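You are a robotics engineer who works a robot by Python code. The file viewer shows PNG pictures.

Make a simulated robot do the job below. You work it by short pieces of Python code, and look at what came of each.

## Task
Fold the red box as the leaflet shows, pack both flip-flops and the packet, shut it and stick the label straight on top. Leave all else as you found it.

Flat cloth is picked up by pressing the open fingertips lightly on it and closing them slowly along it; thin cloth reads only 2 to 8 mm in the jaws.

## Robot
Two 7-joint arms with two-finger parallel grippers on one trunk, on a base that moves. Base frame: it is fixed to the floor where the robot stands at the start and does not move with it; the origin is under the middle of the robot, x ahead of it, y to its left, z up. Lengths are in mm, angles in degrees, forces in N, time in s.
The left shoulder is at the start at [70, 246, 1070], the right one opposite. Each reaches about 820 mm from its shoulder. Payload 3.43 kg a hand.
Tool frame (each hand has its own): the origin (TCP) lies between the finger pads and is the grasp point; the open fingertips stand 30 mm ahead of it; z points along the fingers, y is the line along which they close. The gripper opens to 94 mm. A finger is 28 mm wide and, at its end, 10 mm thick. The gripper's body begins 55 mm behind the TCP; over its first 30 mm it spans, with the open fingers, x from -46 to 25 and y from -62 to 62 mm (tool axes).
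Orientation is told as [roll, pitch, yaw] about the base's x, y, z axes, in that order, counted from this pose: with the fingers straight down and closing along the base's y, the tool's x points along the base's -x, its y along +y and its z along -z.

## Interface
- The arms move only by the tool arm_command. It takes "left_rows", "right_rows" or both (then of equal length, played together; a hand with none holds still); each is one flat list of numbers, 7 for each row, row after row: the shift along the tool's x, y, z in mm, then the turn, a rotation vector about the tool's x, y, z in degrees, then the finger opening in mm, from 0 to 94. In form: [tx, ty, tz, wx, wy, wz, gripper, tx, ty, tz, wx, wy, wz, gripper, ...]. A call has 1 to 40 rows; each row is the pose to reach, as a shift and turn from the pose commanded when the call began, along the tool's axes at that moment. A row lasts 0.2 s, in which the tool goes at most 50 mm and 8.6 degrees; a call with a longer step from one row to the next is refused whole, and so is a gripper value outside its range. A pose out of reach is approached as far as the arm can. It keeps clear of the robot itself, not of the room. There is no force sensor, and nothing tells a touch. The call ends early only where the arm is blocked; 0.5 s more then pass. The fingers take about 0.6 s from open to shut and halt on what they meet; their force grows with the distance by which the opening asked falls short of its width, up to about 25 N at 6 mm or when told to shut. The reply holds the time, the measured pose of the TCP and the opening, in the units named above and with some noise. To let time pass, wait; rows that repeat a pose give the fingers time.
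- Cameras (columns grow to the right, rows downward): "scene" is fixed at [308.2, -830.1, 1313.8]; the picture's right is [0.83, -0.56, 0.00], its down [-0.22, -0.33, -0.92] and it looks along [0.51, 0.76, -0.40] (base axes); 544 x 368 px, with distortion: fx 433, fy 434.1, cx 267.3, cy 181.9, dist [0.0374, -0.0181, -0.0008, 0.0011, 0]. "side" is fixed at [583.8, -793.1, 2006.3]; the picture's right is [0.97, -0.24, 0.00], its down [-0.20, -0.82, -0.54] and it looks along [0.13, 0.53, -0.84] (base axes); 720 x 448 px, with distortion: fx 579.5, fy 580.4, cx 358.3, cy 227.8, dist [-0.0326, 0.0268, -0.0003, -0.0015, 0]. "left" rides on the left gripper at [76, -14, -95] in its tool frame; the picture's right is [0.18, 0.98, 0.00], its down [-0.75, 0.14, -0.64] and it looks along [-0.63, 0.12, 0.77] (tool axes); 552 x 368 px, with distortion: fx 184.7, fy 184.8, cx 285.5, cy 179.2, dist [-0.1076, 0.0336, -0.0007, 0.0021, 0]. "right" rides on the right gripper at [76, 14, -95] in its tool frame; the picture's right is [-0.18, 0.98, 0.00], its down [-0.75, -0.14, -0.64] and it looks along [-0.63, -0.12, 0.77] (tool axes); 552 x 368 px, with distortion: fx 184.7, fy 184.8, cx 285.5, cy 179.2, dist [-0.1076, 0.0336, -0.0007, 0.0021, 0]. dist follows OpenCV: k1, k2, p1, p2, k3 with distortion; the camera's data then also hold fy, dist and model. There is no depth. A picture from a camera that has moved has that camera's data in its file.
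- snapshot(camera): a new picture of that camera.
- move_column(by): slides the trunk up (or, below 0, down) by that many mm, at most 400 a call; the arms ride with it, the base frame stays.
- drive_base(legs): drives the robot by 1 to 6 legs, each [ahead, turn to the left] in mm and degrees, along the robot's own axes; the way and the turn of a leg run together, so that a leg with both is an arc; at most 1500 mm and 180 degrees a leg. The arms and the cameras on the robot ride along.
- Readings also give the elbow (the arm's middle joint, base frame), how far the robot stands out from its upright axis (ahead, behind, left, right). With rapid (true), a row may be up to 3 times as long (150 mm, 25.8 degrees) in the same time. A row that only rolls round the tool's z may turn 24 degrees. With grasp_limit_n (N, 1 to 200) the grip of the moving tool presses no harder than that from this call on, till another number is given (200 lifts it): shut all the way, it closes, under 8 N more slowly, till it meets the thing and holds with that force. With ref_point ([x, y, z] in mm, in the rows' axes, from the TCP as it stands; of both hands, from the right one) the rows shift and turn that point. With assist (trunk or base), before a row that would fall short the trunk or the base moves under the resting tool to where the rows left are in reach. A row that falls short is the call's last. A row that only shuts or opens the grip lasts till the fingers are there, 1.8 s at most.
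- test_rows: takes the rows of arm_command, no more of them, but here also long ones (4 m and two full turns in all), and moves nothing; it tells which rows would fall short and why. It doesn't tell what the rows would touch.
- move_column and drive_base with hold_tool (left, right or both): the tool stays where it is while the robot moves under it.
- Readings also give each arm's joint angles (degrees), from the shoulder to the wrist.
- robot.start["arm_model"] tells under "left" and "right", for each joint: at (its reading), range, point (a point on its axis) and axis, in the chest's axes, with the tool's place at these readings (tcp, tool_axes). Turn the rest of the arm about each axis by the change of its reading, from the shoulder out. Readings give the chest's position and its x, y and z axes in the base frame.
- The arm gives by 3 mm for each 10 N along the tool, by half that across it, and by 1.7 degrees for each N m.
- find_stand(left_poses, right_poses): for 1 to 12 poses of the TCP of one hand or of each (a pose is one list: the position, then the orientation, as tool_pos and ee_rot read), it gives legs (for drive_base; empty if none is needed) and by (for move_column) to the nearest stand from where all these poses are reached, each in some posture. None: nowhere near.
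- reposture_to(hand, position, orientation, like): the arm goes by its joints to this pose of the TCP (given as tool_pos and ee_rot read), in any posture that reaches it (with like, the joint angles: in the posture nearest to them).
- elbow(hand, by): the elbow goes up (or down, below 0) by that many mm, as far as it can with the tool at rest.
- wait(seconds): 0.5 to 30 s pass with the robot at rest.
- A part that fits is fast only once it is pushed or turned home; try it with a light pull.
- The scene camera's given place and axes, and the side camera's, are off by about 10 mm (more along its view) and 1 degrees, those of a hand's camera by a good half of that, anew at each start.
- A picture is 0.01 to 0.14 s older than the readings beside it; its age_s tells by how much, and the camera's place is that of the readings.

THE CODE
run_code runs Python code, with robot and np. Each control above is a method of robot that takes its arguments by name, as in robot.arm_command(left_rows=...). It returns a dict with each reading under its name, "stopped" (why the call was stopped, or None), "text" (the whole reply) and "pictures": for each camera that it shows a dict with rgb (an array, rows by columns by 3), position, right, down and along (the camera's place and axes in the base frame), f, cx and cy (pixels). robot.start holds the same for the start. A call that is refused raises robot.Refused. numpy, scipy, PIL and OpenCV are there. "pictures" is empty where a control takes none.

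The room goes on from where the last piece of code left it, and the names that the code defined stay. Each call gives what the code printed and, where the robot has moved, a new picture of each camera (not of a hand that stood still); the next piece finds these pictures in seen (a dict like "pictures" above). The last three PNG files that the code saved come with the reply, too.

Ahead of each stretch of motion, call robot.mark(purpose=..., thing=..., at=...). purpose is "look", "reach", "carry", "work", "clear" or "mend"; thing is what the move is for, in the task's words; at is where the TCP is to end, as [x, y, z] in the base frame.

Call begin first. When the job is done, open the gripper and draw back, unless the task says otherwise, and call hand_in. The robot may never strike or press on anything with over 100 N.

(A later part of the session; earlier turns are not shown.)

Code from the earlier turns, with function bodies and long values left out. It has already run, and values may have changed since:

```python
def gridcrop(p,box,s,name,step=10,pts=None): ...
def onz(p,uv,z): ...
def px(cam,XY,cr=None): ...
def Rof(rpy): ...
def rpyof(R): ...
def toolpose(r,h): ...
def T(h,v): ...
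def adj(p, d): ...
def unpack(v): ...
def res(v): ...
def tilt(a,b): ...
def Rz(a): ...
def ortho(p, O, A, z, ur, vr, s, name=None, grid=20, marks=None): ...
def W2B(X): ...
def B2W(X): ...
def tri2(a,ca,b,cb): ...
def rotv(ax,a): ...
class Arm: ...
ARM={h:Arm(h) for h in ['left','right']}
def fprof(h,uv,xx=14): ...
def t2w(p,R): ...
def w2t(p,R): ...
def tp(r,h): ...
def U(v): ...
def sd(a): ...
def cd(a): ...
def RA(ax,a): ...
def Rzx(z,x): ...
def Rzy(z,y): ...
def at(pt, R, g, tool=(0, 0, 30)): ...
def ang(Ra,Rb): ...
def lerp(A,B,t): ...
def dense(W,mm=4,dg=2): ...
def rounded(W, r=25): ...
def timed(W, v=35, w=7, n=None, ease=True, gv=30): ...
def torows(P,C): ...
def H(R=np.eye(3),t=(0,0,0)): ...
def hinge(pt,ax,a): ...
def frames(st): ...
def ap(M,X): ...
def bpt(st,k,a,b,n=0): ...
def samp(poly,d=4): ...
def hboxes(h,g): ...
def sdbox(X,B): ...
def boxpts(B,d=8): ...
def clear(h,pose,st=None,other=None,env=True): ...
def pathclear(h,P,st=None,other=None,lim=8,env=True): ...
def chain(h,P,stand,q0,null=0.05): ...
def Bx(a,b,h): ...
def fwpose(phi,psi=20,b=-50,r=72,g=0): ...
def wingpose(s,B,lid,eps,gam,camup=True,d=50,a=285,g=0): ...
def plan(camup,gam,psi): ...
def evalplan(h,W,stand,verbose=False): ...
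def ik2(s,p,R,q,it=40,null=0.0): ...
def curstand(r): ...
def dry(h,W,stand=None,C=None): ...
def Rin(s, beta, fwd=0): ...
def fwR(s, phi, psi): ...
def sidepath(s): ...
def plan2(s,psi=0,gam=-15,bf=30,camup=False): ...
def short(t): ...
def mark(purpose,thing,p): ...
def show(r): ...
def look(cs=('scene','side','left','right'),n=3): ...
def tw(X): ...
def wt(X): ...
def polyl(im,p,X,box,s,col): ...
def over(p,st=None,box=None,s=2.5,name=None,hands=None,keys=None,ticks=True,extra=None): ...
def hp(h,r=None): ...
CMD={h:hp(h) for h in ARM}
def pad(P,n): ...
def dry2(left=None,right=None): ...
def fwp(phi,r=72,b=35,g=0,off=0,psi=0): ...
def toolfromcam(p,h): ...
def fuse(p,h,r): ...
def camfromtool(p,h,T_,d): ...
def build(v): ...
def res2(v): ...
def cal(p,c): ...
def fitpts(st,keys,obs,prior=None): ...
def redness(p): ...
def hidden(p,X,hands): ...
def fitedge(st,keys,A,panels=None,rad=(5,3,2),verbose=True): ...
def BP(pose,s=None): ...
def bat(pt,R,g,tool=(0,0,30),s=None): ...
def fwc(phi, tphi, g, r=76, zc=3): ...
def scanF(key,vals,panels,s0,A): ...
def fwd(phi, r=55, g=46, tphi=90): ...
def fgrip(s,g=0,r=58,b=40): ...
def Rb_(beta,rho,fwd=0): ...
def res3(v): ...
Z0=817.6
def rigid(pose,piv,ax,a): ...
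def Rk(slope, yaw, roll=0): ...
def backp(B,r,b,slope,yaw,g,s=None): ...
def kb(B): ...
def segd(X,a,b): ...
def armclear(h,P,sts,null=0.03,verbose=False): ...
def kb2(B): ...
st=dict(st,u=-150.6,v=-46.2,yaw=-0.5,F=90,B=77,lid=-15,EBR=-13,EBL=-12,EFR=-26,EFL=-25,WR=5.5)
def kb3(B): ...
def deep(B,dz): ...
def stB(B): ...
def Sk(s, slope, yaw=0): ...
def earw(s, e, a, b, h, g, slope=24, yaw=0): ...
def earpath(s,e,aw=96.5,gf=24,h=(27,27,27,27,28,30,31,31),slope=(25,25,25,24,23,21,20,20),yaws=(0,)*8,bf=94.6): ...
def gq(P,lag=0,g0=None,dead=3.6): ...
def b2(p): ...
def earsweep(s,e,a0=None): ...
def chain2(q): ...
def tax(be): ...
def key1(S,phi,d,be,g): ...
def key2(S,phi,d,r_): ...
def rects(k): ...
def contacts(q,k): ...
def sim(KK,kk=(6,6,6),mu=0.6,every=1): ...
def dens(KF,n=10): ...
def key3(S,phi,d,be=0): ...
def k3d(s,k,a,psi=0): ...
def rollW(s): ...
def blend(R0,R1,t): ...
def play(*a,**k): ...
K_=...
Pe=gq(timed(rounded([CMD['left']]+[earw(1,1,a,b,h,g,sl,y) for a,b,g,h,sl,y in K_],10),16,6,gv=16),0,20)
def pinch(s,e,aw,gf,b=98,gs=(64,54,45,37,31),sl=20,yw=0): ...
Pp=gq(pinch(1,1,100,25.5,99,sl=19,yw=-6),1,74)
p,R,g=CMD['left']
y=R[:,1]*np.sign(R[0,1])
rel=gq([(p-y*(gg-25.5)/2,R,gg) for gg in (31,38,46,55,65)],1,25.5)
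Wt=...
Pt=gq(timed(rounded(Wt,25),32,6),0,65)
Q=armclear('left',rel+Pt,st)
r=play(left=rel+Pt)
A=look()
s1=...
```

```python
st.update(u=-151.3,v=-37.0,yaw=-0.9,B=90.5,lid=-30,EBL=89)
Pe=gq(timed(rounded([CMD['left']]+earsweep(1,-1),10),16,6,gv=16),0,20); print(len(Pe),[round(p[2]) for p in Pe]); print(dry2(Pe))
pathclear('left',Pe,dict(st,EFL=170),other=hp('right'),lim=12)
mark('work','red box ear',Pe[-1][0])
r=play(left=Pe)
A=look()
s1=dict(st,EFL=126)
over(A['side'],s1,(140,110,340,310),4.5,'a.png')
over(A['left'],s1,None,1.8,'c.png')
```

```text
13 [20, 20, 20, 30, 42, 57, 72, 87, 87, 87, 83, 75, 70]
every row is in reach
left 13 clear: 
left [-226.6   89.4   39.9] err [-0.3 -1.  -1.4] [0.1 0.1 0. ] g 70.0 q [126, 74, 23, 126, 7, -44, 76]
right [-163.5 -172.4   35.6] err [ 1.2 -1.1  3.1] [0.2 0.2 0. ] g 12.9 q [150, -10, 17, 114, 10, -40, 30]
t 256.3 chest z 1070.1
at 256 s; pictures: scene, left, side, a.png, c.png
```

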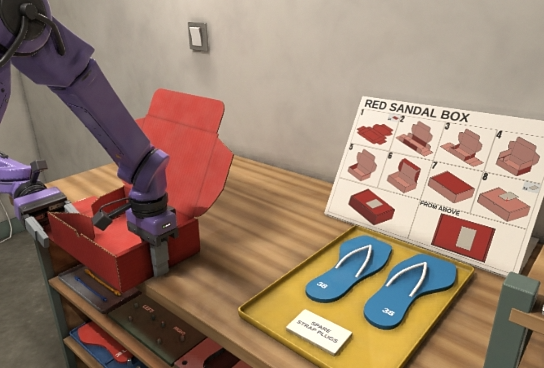

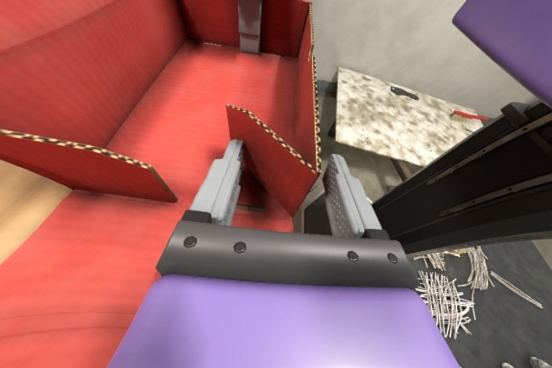

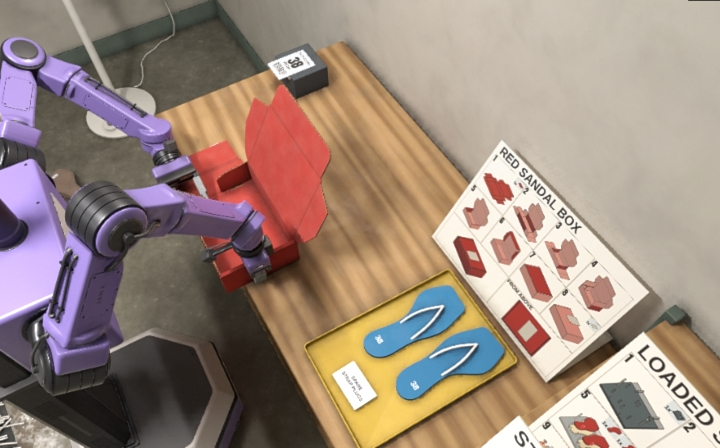

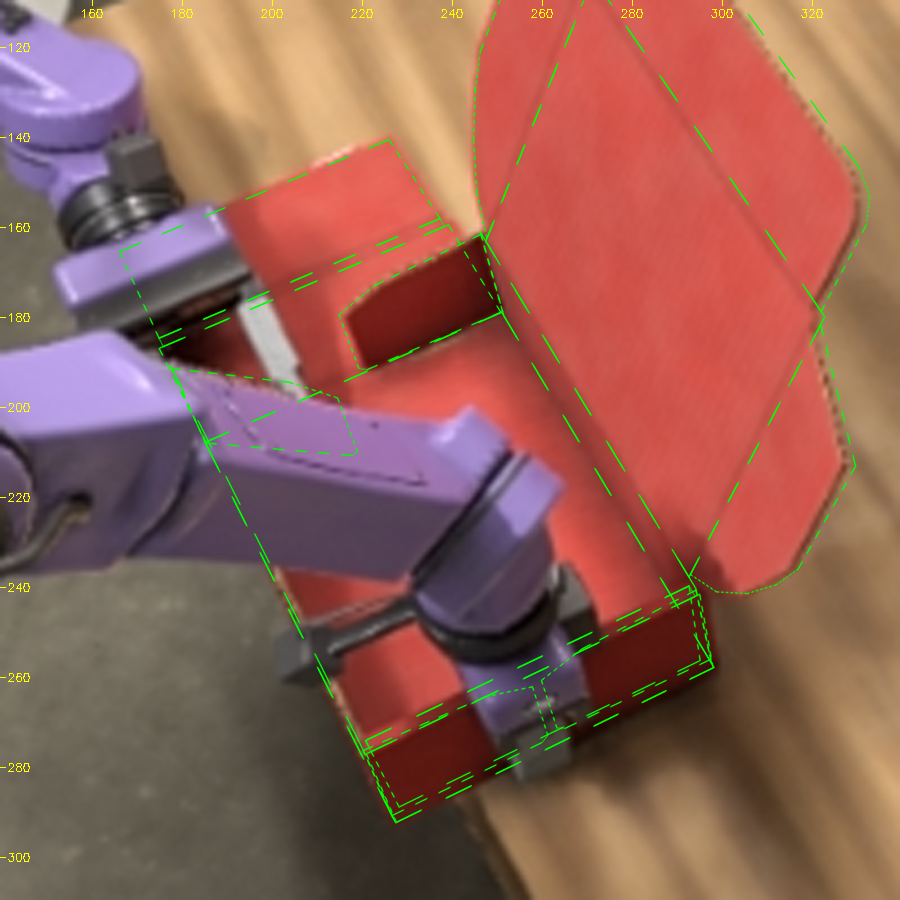

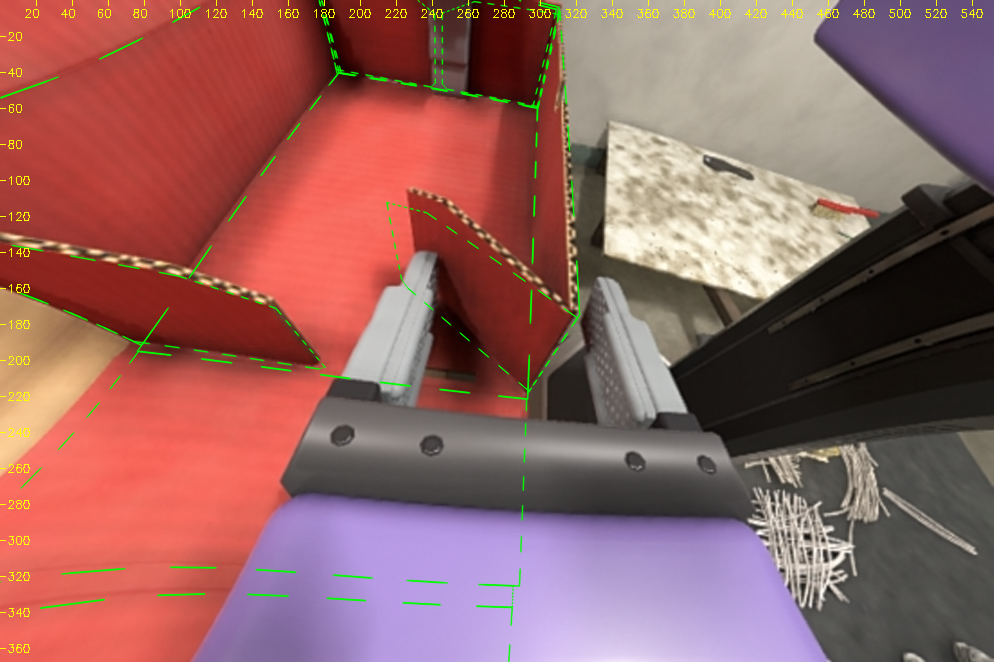

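```python
Pp=gq(pinch(1,-1,96.3,24,98,gs=(61,52,43,36,30)),1,70); print([round(p[2]) for p in Pp])
r=play(left=Pp)
r=robot.wait(seconds=1); LAST=r; print(r['left_gripper_width'])
A=look()
s1=dict(st,EFL=160)
over(A['left'],s1,(200,40,400,240),4,'c.png')
```

```text
[70, 61, 52, 43, 36, 30, 24]
left [-233.4   89.2   40.3] err [ 0.2 -1.3 -1. ] [-0.1 -0.1 -0.1] g 23.6 q [128, 76, 21, 127, 5, -44, 77]
right [-163.5 -172.2   35.6] err [ 1.2 -0.9  3.1] [0.1 0.2 0.2] g 12.9 q [150, -10, 17, 114, 10, -40, 30]
t 258.3 chest z 1070.1
23.6
at 259 s; pictures: scene, left, side, c.png
```

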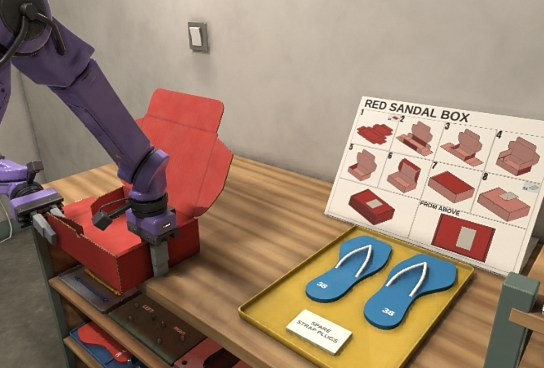

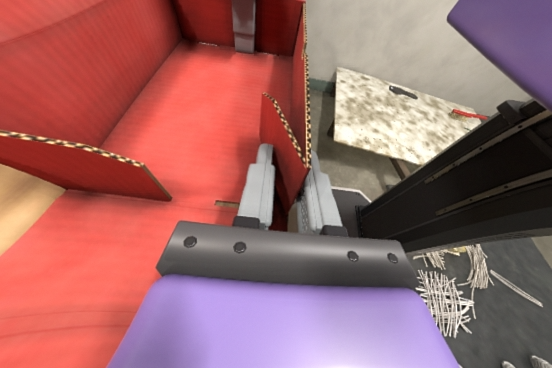

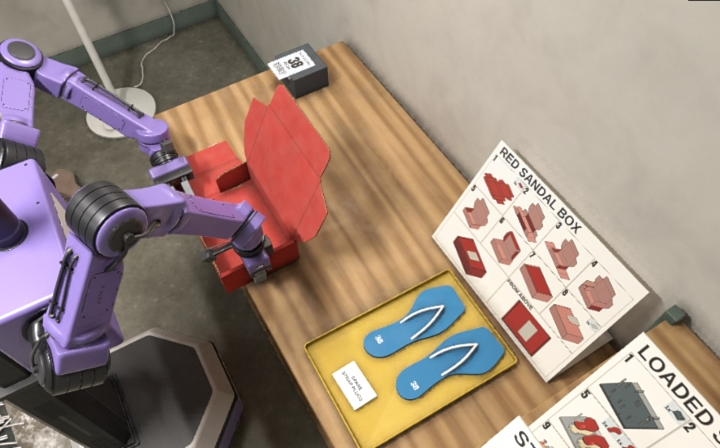

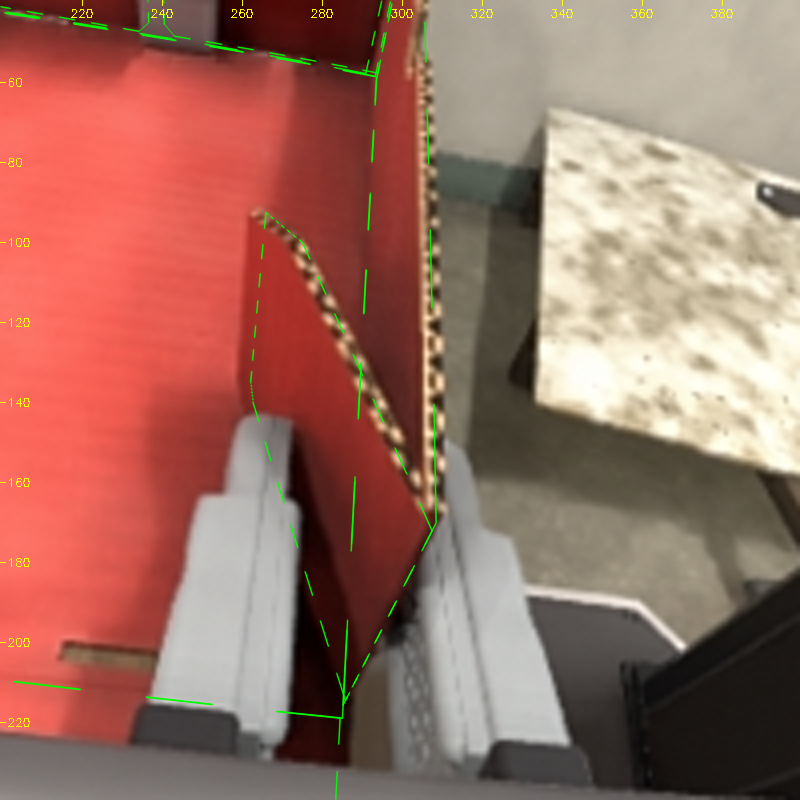

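```python
p,R,g=CMD['left']; y=R[:,1]*np.sign(R[0,1])
rel=gq([(p+y*(gg-24)/2,R,gg) for gg in (29,36,44,53,62)],1,24)
Wt=[rel[-1],earw(1,-1,34,140,36,62,22),bat((-72,215,52),blend(Sk(1,22),Rz(33)@Rin(1,70),0.35),30),k3d(1,[160,30,72,0],-86,33),k3d(1,[182,-12,74,0],-88,33),k3d(1,[172,-30,74,0],-84,33)]
Pt=gq(timed(rounded(Wt,25),32,7),0,62); print(len(Pt))
AA=[-76,-76,-68,-52,-34,-20,-10,-5,-3,-3,-3,-3,-3]
Wroll=rollW(1)
Proll=timed(rounded([Pt[-1]]+Wroll,8),14,5,gv=10); print(len(Proll))
print(dry2(rel+Pt)); 
print(dry('left',rel+Pt+Proll[::3][:14]+[Proll[-1]],C=CMD['left']))
sE=dict(st,EFL=90)
pathclear('left',Pt,sE,other=hp('right'),lim=15)
pathclear('left',Proll,None,other=hp('right'),lim=25)
Q=armclear('left',rel+Pt+Proll,sE); print(np.round(Q[::3]).astype(int))
```

```text
17
37
every row is in reach
every row is in reach
left 17 clear: tip-/EFL -5.8@0, fin-/EFL -2.7@0, tip+/F 5.8@0, fin+/F 5.8@0, tip+/EFL 5.8@0, fin+/EFL 5.8@0, tip+/IL 13.4@13, tip-/IL 14.7@14
left 37 clear: tip-/table 7.8@3, tip+/table 9.3@4, body/table 13.1@9, fin-/table 20.8@3, fin+/table 23.1@4
left forearm gap [57, 57, 57, 57, 57, 57, 63, 81, 99, 113, 127, 137, 145, 150, 155, 160, 165, 170, 176, 182, 187, 184, 178, 172, 159, 147, 138, 141, 144, 148, 148, 148, 145, 143, 140, 137, 134, 129, 124, 119, 116, 115, 124, 137, 141, 136, 132, 130, 127, 126, 126, 127, 129, 130, 130, 128, 123, 117, 114, 113] ik err 0.0
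[[127  75  22 127   6 -44  77]
 [124  73  25 124   8 -45  76]
 [127  75  23 124   6 -47  79]
 [139 107  25 126 -28 -68 102]
 [133 120  38 128 -35 -74  90]
 [130 131  42 129 -39 -76  70]
 [129 141  43 127 -38 -77  46]
 [130 143  37 116 -32 -77  22]
 [128 139  33 118 -33 -68  17]
 [124 135  34 124 -33 -60  16]
 [120 129  41 127 -28 -60  19]
 [125 116  39 122 -18 -67  20]
 [133  97  29 115  -4 -69  12]
 [130  79  28 111  12 -67   0]
 [131  72  30 114   8 -58   3]
 [140  63  26 117  -4 -51  16]
 [146  50  24 119 -12 -48  28]
 [149  35  24 119 -15 -47  39]
 [150  20  25 117 -17 -50  49]
 [147  12  24 116 -22 -50  55]]
at 259 s; pictures: scene, side
```

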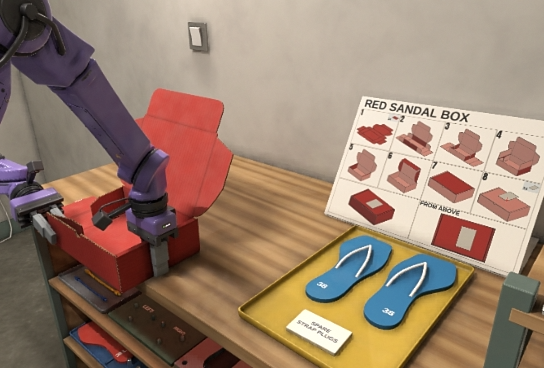

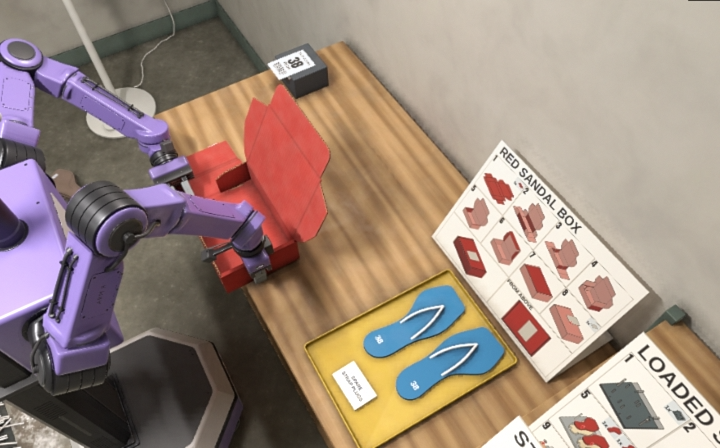

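```python
lamp=wt(onz(A['side'],np.array([(122,112)],float),20))[0]; print('lamp',np.round(lamp))
stand=curstand(LAST); Rc=Rz(stand[2]); c=np.array([stand[0],stand[1],stand[3]-Z0])
EL=np.array([(ARM['left'].fk(q)[2]@Rc.T+c)[3] for q in Q]); dmin=np.linalg.norm(EL[:,:2]-lamp[:2],axis=1).min(); print('elbow to lamp',dmin,EL[:,1].max(),EL[:,2].min())
assert dmin>250
r=robot.wait(seconds=9); LAST=r
mark('reach','red box side wall',Pt[-1][0])
r=play(left=rel+Pt)
A=look()
s1=dict(st,EFL=90)
over(A['side'],s1,(140,110,340,310),4.5,'a.png')
over(A['scene'],s1,(0,150,200,300),4.5,'b.png',hands=[hp('left')])
over(A['left'],s1,None,1.8,'c.png')
```

```text
lamp [-264. 1417. -798.]
elbow to lamp 956.8096574054008 484.6767788761123 93.12644571621169
left [-247.5  297.2  -23.2] err [-1.7 -0.5 -1.5] [-0.1 -0.1  0. ] g 0.0 q [125, 137, 35, 116, -28, -70, 14]
right [-163.6 -172.4   35.6] err [ 1.1 -1.   3.1] [0.1 0.5 0. ] g 12.9 q [150, -10, 17, 114, 10, -40, 30]
t 273.4 chest z 1070.4
at 273 s; pictures: scene, left, side, a.png, b.png, c.png
```

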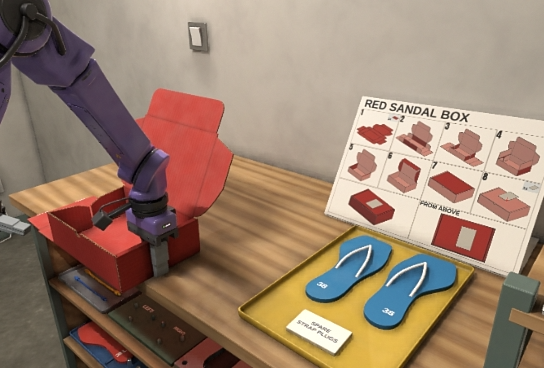

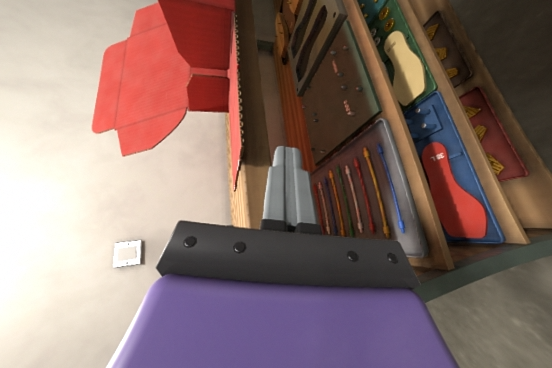

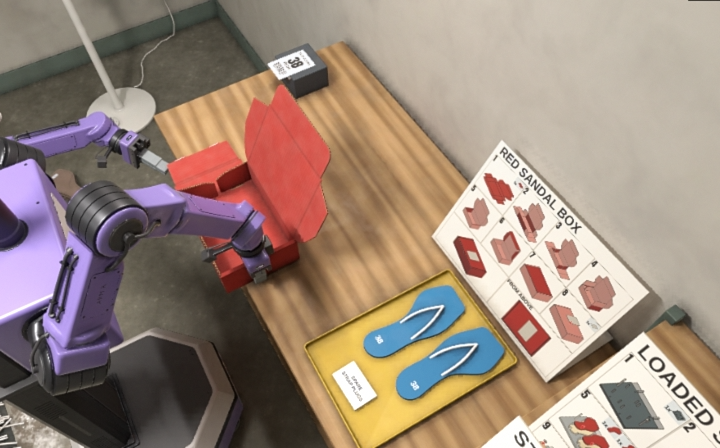

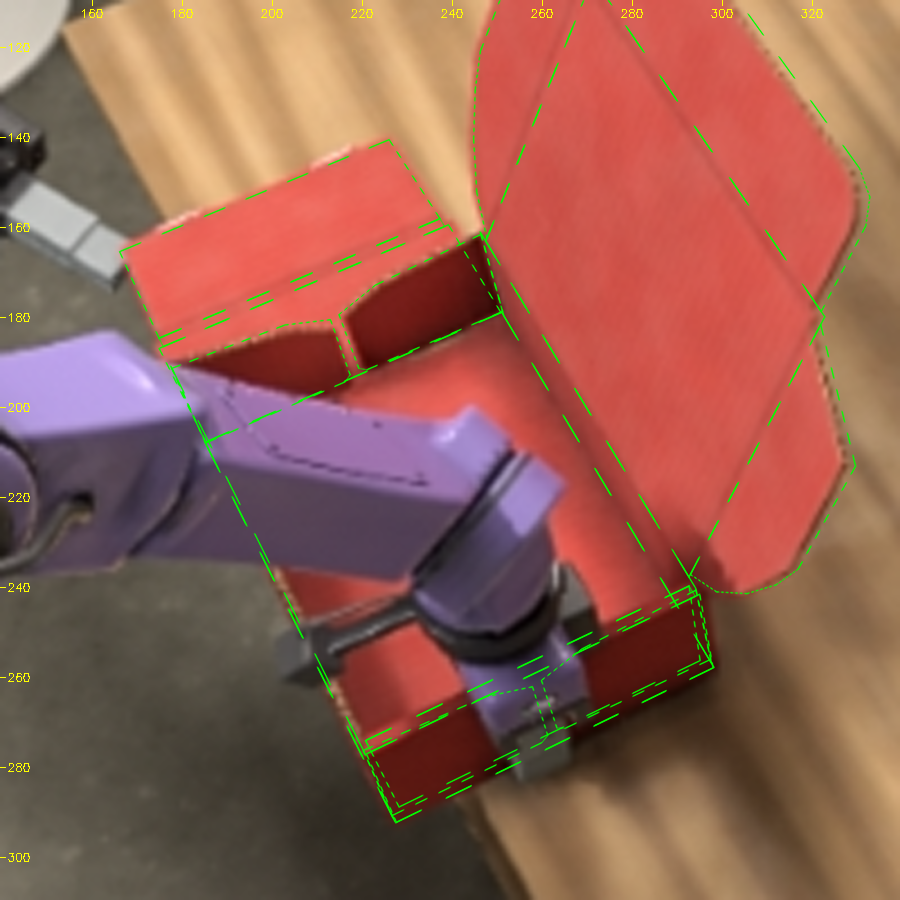

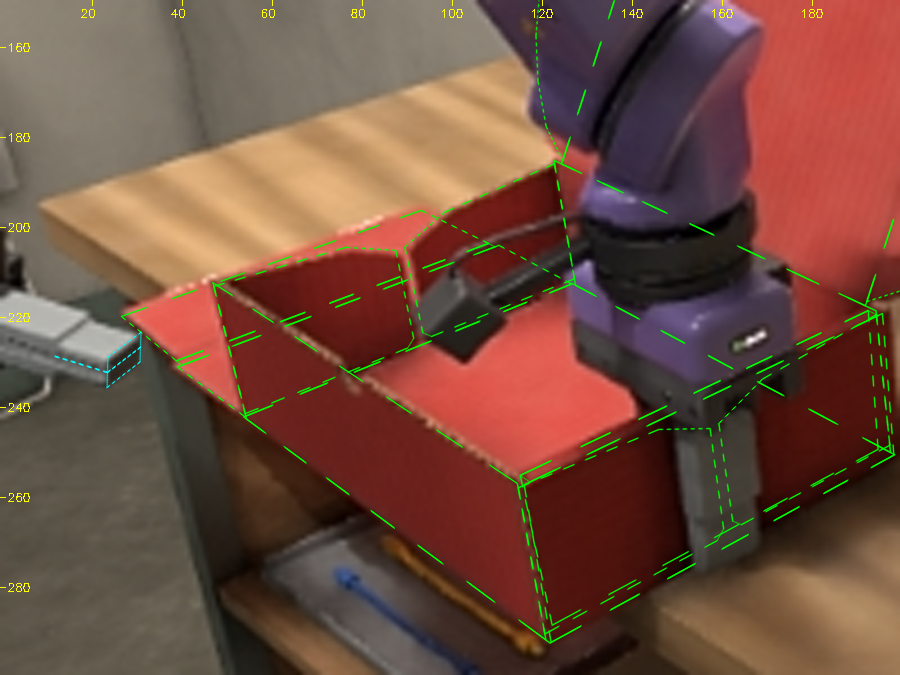

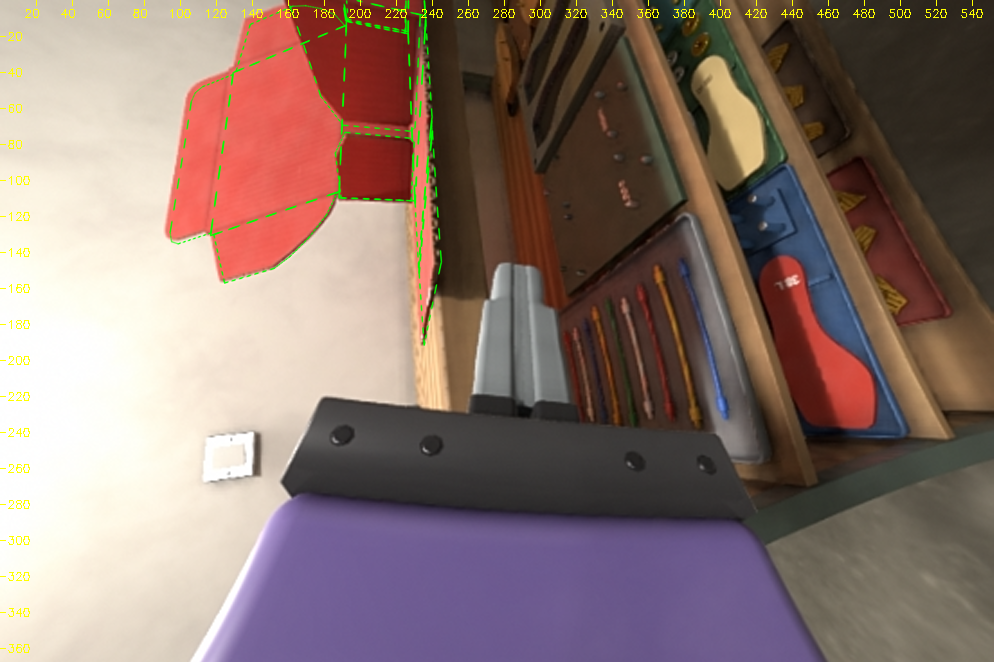

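```python
st.update(EFL=90)
Pa=gq(timed(rounded([CMD['left']]+Wroll[:9],8),14,5,gv=10),1,0); print(len(Pa),[round(p[2]) for p in Pa])
mark('work','red box side wall',Pa[-1][0])
r=play(left=Pa)
A=look()
s1=dict(st,SL=90,PL=44,IL=40)
over(A['side'],s1,(140,110,340,310),4.5,'a.png')
over(A['scene'],s1,(0,150,200,300),4.5,'b.png',hands=[hp('left')])
over(A['left'],None,None,1.8,'c.png')
```

```text
29 [0, 0, 0, 0, 0, 0, 0, 5, 5, 9, 17, 25, 34, 42, 50, 55, 59, 63, 67, 67, 67, 63, 63, 63, 63, 59, 59, 59, 59]
left [-153.4   92.9   96.4] err [-1.2 -0.9  0.3] [-0.2  0.1  0.1] g 58.5 q [152, 34, 17, 119, 2, -44, 20]
right [-163.  -171.8   34.8] err [ 1.7 -0.5  2.3] [ 0.1  0.4 -0.7] g 13.4 q [150, -10, 17, 114, 11, -40, 31]
t 279.3 chest z 1069.3
at 279 s; pictures: scene, left, side, a.png, b.png, c.png
```

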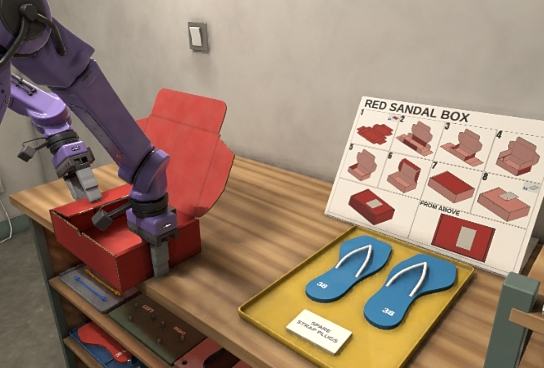

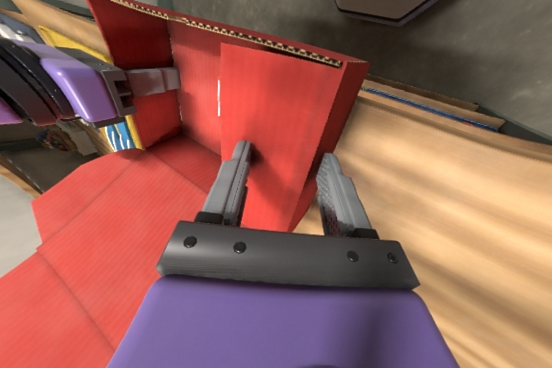

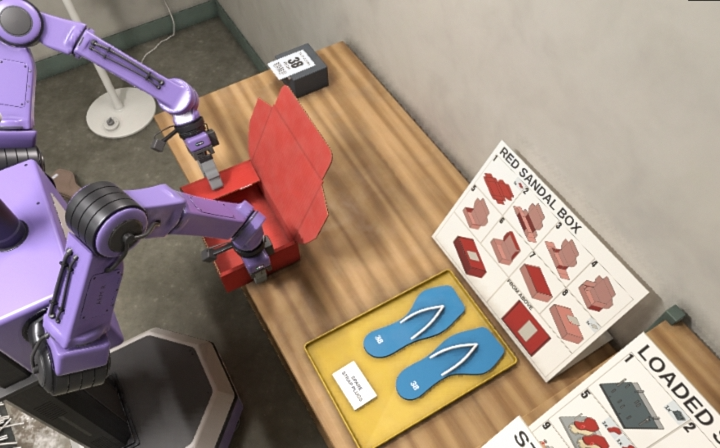

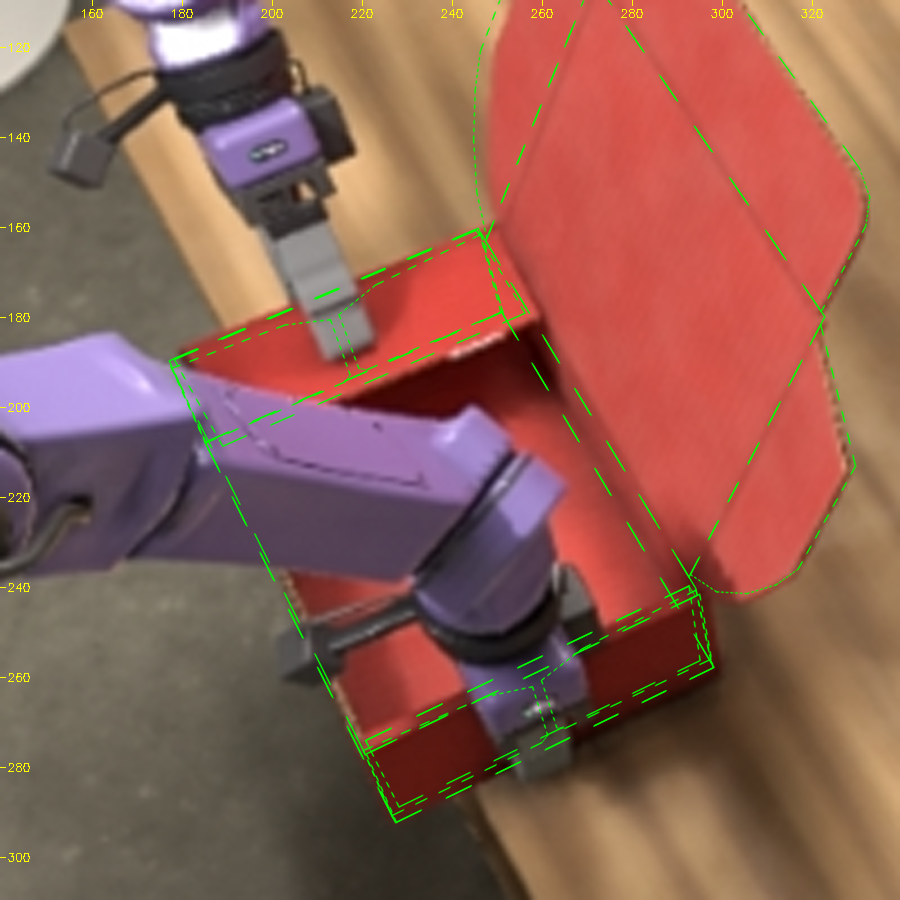

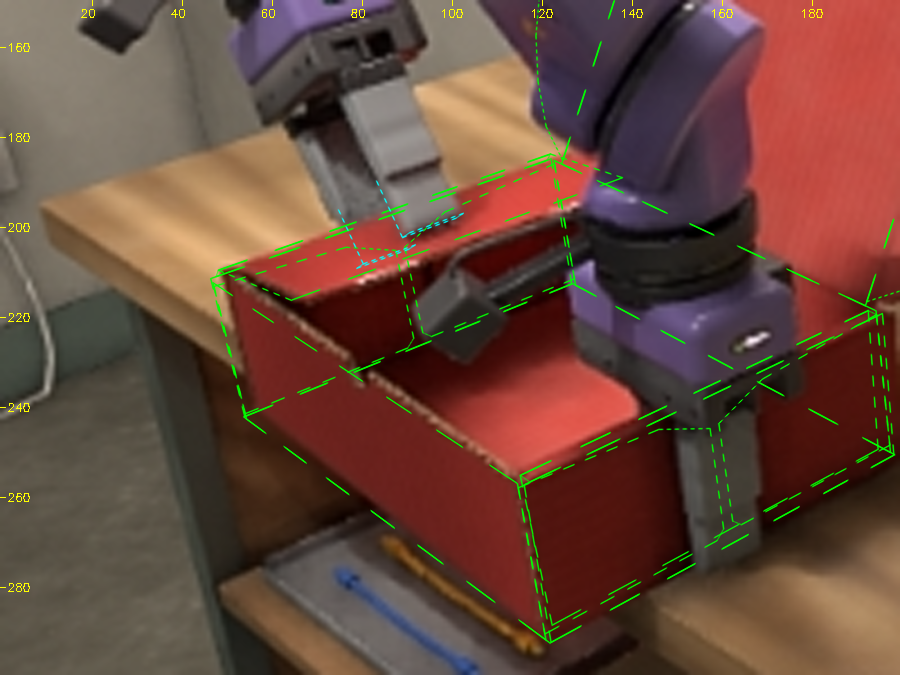

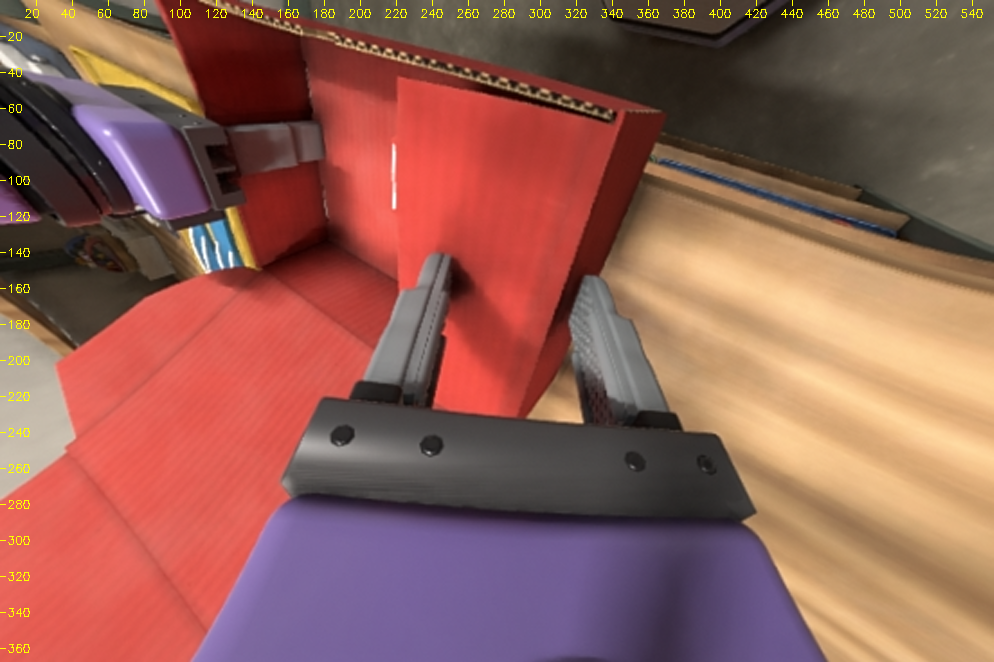

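```python
s1=fitedge(dict(st,SL=90,PL=44,IL=40,yaw=-2.2,u=-148),['u','v','yaw','B','lid'],{c:A[c] for c in ('scene','side')},panels=['T','WR','WL','F'],rad=(5,3,2))
gridcrop(A['left'],(200,20,400,250),4,'c.png')
gridcrop(A['side'],(225,145,285,205),14,'a.png')
p=A['left']
for uv,h_ in (((368,61),1.2),((346,60),77),((340,62),75),((220,43),84)):
    print(uv,np.round(b2(wt(onz(p,np.array([uv],float),Z0+h_))[0]),1))
print(np.round(b2(hp('right')[0]),1))
```

```text
edge {'u': (-148.6, 0.3), 'v': (-38.2, 0.4), 'yaw': (-2.5, 0.1), 'B': (91.1, 0.4), 'lid': (-29.5, 0.5)} n [171, 150] med 0.25
(368, 61) [-84.  137.8   1.2]
(346, 60) [-84.3 138.7  77. ]
(340, 62) [-82.5 135.4  75. ]
(220, 43) [-77.6  56.   84. ]
[  -9.6 -135.    34.8]
at 279 s; pictures: c.png, a.png
```

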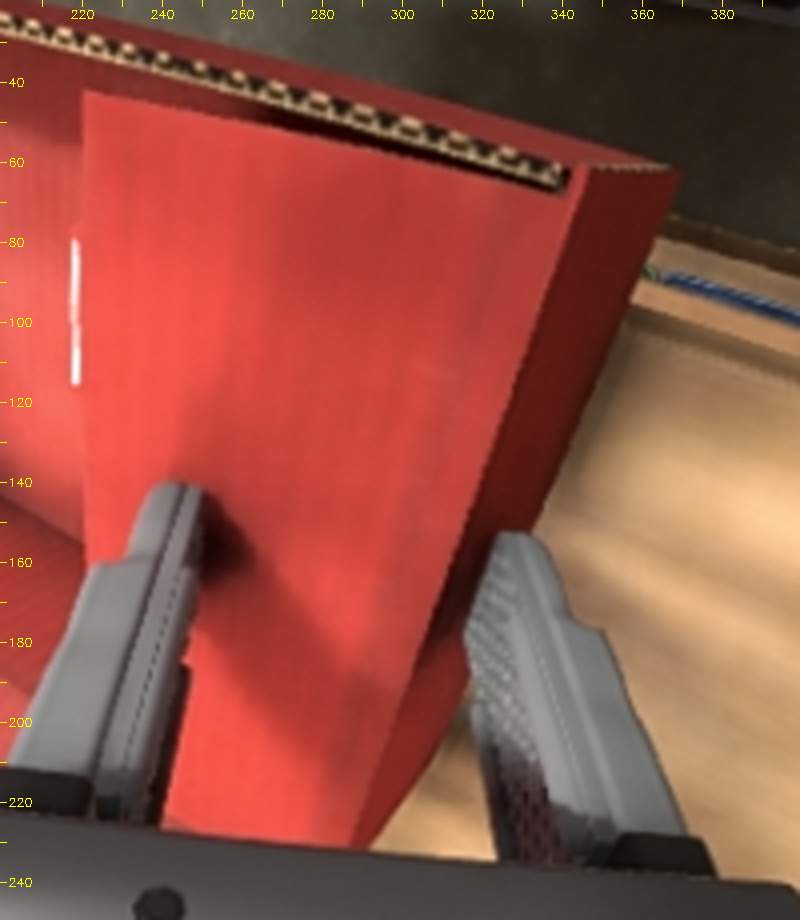

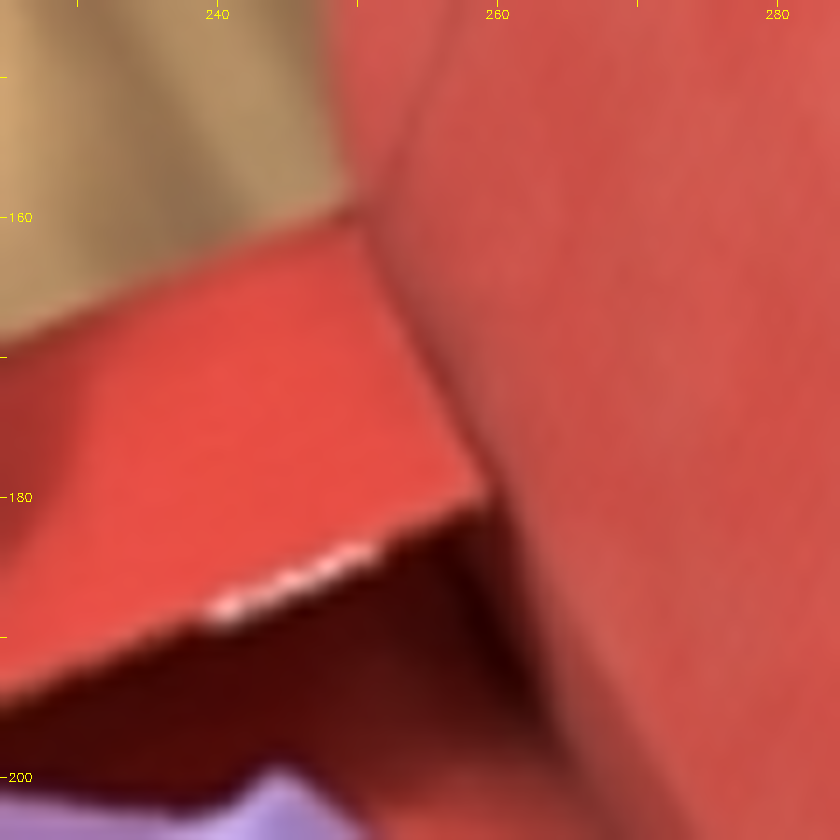

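```python
st.update(u=-148.5,v=-37.6,yaw=-2.4,B=91,lid=-29.5)
KD=[key2(90,115,48,54),key3(90,135,56),key3(90,150,63),key3(90,162,63.5),key3(90,172,62.5)]
print(np.round(KD,1))
Wd=[k3d(1,k,-4) for k in KD]
Pb=gq(timed(rounded([CMD['left']]+Wd,6),8,4,gv=6),1,59)
Pb+=[k3d(1,[-4.5,16,0,9.5],-4),k3d(1,[-3.4,16,0,9.5],-4)]
print(len(Pb),[round(p[2]) for p in Pb]); print(dry2(Pb))
mark('work','red box inner wall',Pb[-1][0])
r=play(left=Pb)
A=look()
over(A['left'],None,(210,0,370,170),5,'c.png')
over(A['scene'],None,(0,150,200,300),4.5,'b.png')
```

```text
[[-23.7  59.5   9.   54.9]
 [-22.5  42.7   0.   51.9]
 [-18.9  26.2   0.   44.6]
 [-13.2  19.    0.   33.2]
 [ -7.8  16.3   0.   22.4]]
18 [59, 59, 59, 59, 59, 52, 52, 52, 52, 46, 46, 41, 35, 29, 22, 22, 10, 10]
every row is in reach
left [-147.7   92.1   50.3] err [-0.8 -3.9  4.3] [-1.6 -0.1  0.1] g 20.8 q [150, 3, 16, 115, -4, -42, 35]
right [-164.8 -173.1   36. ] err [-0.2 -1.8  3.5] [ 0.1  0.1 -0.6] g 13.4 q [150, -10, 17, 114, 10, -40, 30]
t 283.6 chest z 1071.7
at 284 s; pictures: scene, left, side, c.png, b.png
```

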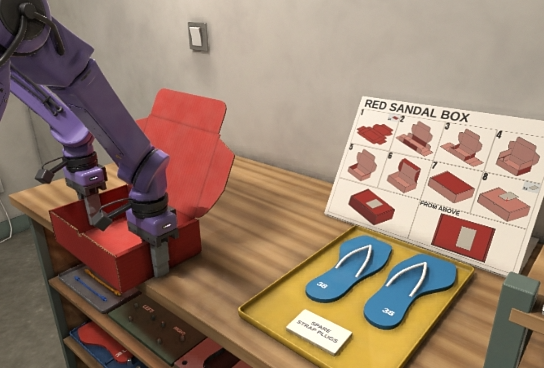

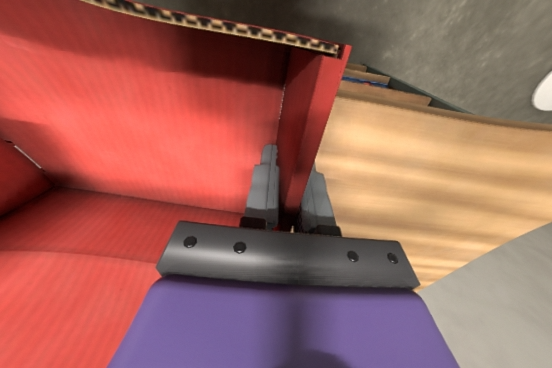

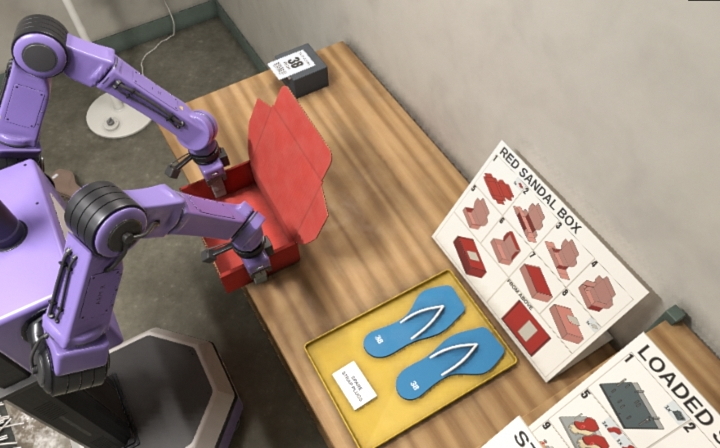

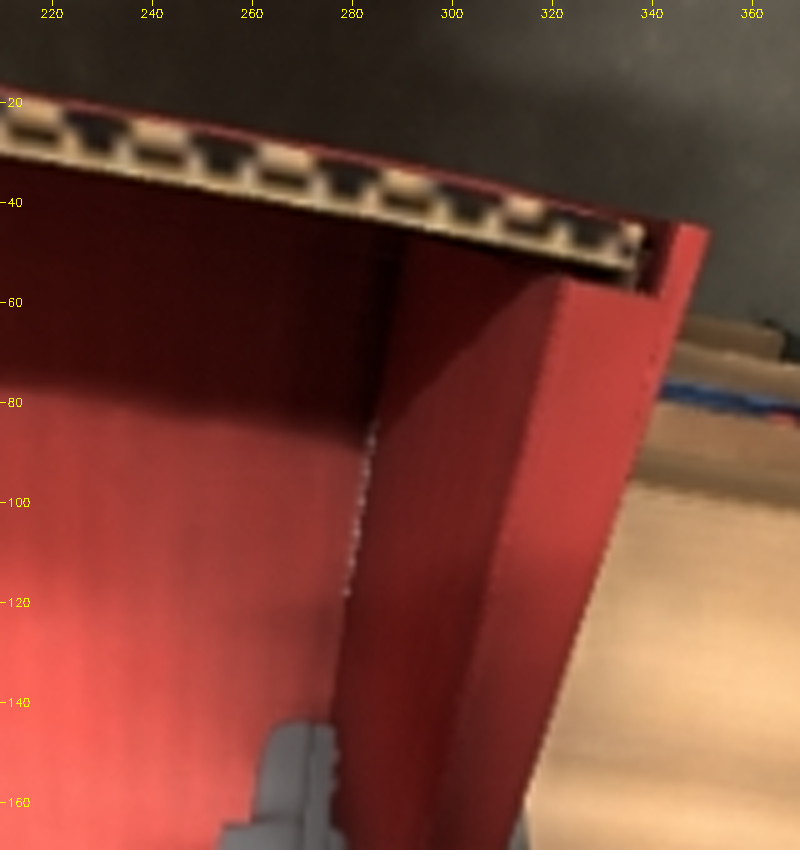

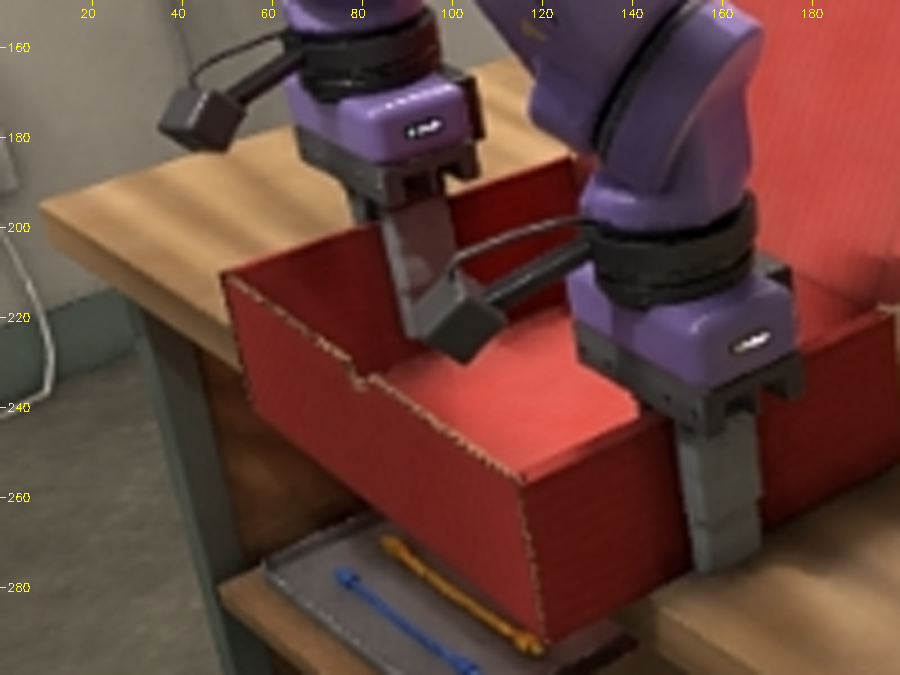

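```python
Pc=[k3d(1,[-8,19,0,9.5],-4),k3d(1,[-9.5,20,0,28],-4),k3d(1,[-9,20.5,0,28],-4),k3d(1,[-6,21.5,0,28],-4),k3d(1,[-4,22.5,0,7],-4),k3d(1,[-3.4,22.5,0,7],-4)]
r=play(left=Pc)
A=look(('left',))
over(A['left'],None,(210,0,370,170),5,'c.png')
```

```text
left [-147.7   95.7   52.5] err [-0.8 -0.3  0. ] [-0.5  0.   0.2] g 16.1 q [150, 2, 16, 115, -4, -43, 36]
right [-164.7 -171.9   35.9] err [ 0.  -0.6  3.4] [ 0.2  0.1 -0.4] g 13.4 q [150, -10, 17, 115, 10, -40, 30]
t 285.7 chest z 1069.6
at 286 s; pictures: scene, side, c.png
```

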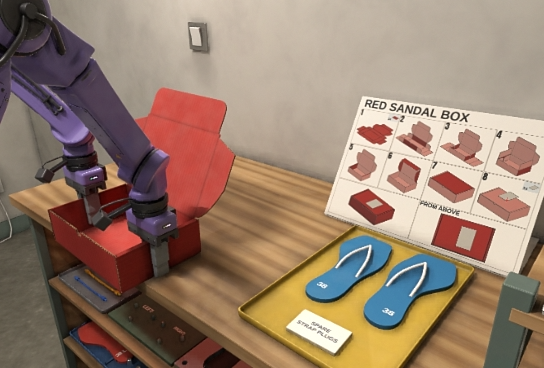

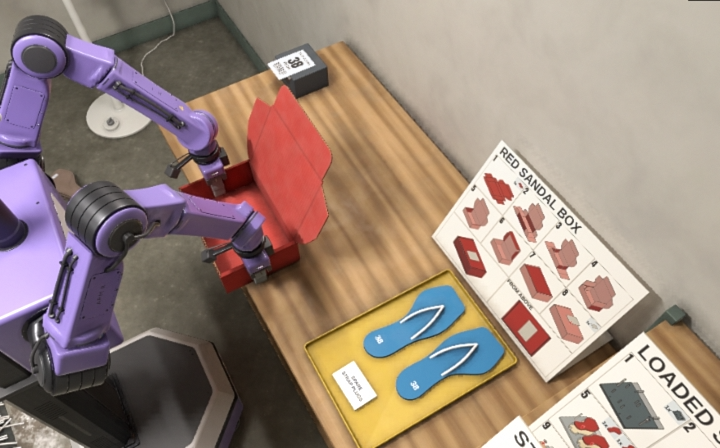

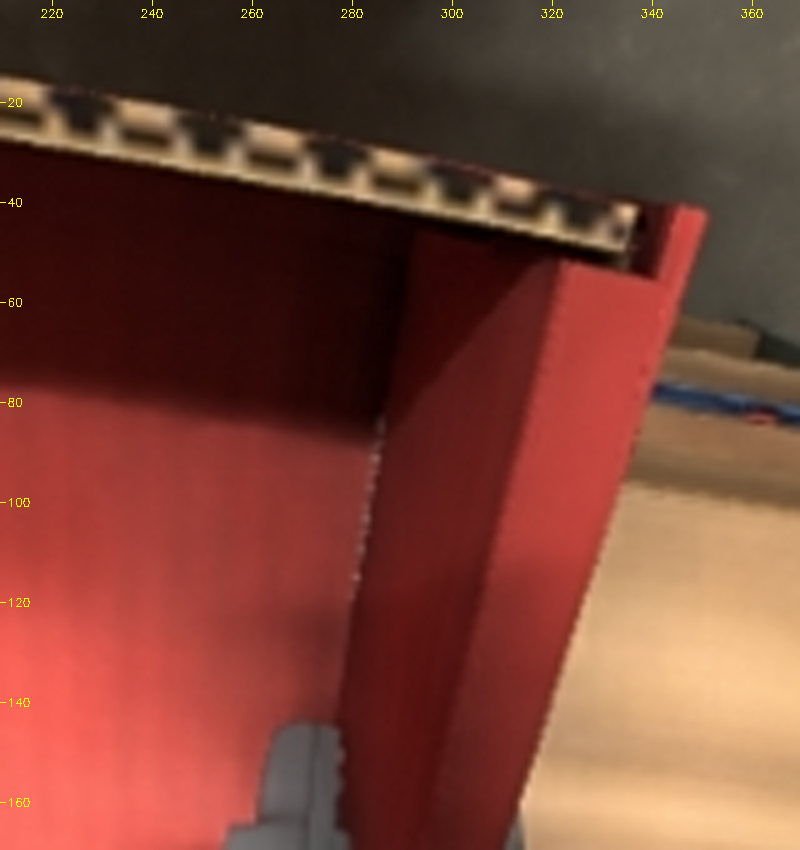

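```python
Pc=[k3d(1,[-6.5,22.5,0,28],-4),k3d(1,[-10.5,21,0,32],-4),k3d(1,[-12,15,0,32],-4),k3d(1,[-12,9.5,0,32],-4),k3d(1,[-11.5,8.5,0,32],-4),k3d(1,[-9.5,9,0,32],-4),k3d(1,[-7.5,10,0,22],-4),k3d(1,[-5,11,0,14],-4),k3d(1,[-3.5,11.5,0,0],-4),k3d(1,[-3.2,11.5,0,0],-4)]
r=play(left=Pc)
A=look(('left',))
over(A['left'],None,(210,0,370,170),5,'c.png')
```

```text
left [-147.4   95.3   41.2] err [-0.5 -0.9 -0.3] [0.3 0.1 0.2] g 13.0 q [149, 1, 16, 115, -5, -42, 36]
right [-165.7 -173.6   34.5] err [-1.  -2.3  2. ] [-0.1  0.2 -0.4] g 13.2 q [150, -10, 17, 114, 10, -40, 30]
t 288.4 chest z 1069.6
at 288 s; pictures: scene, left, side, c.png
```

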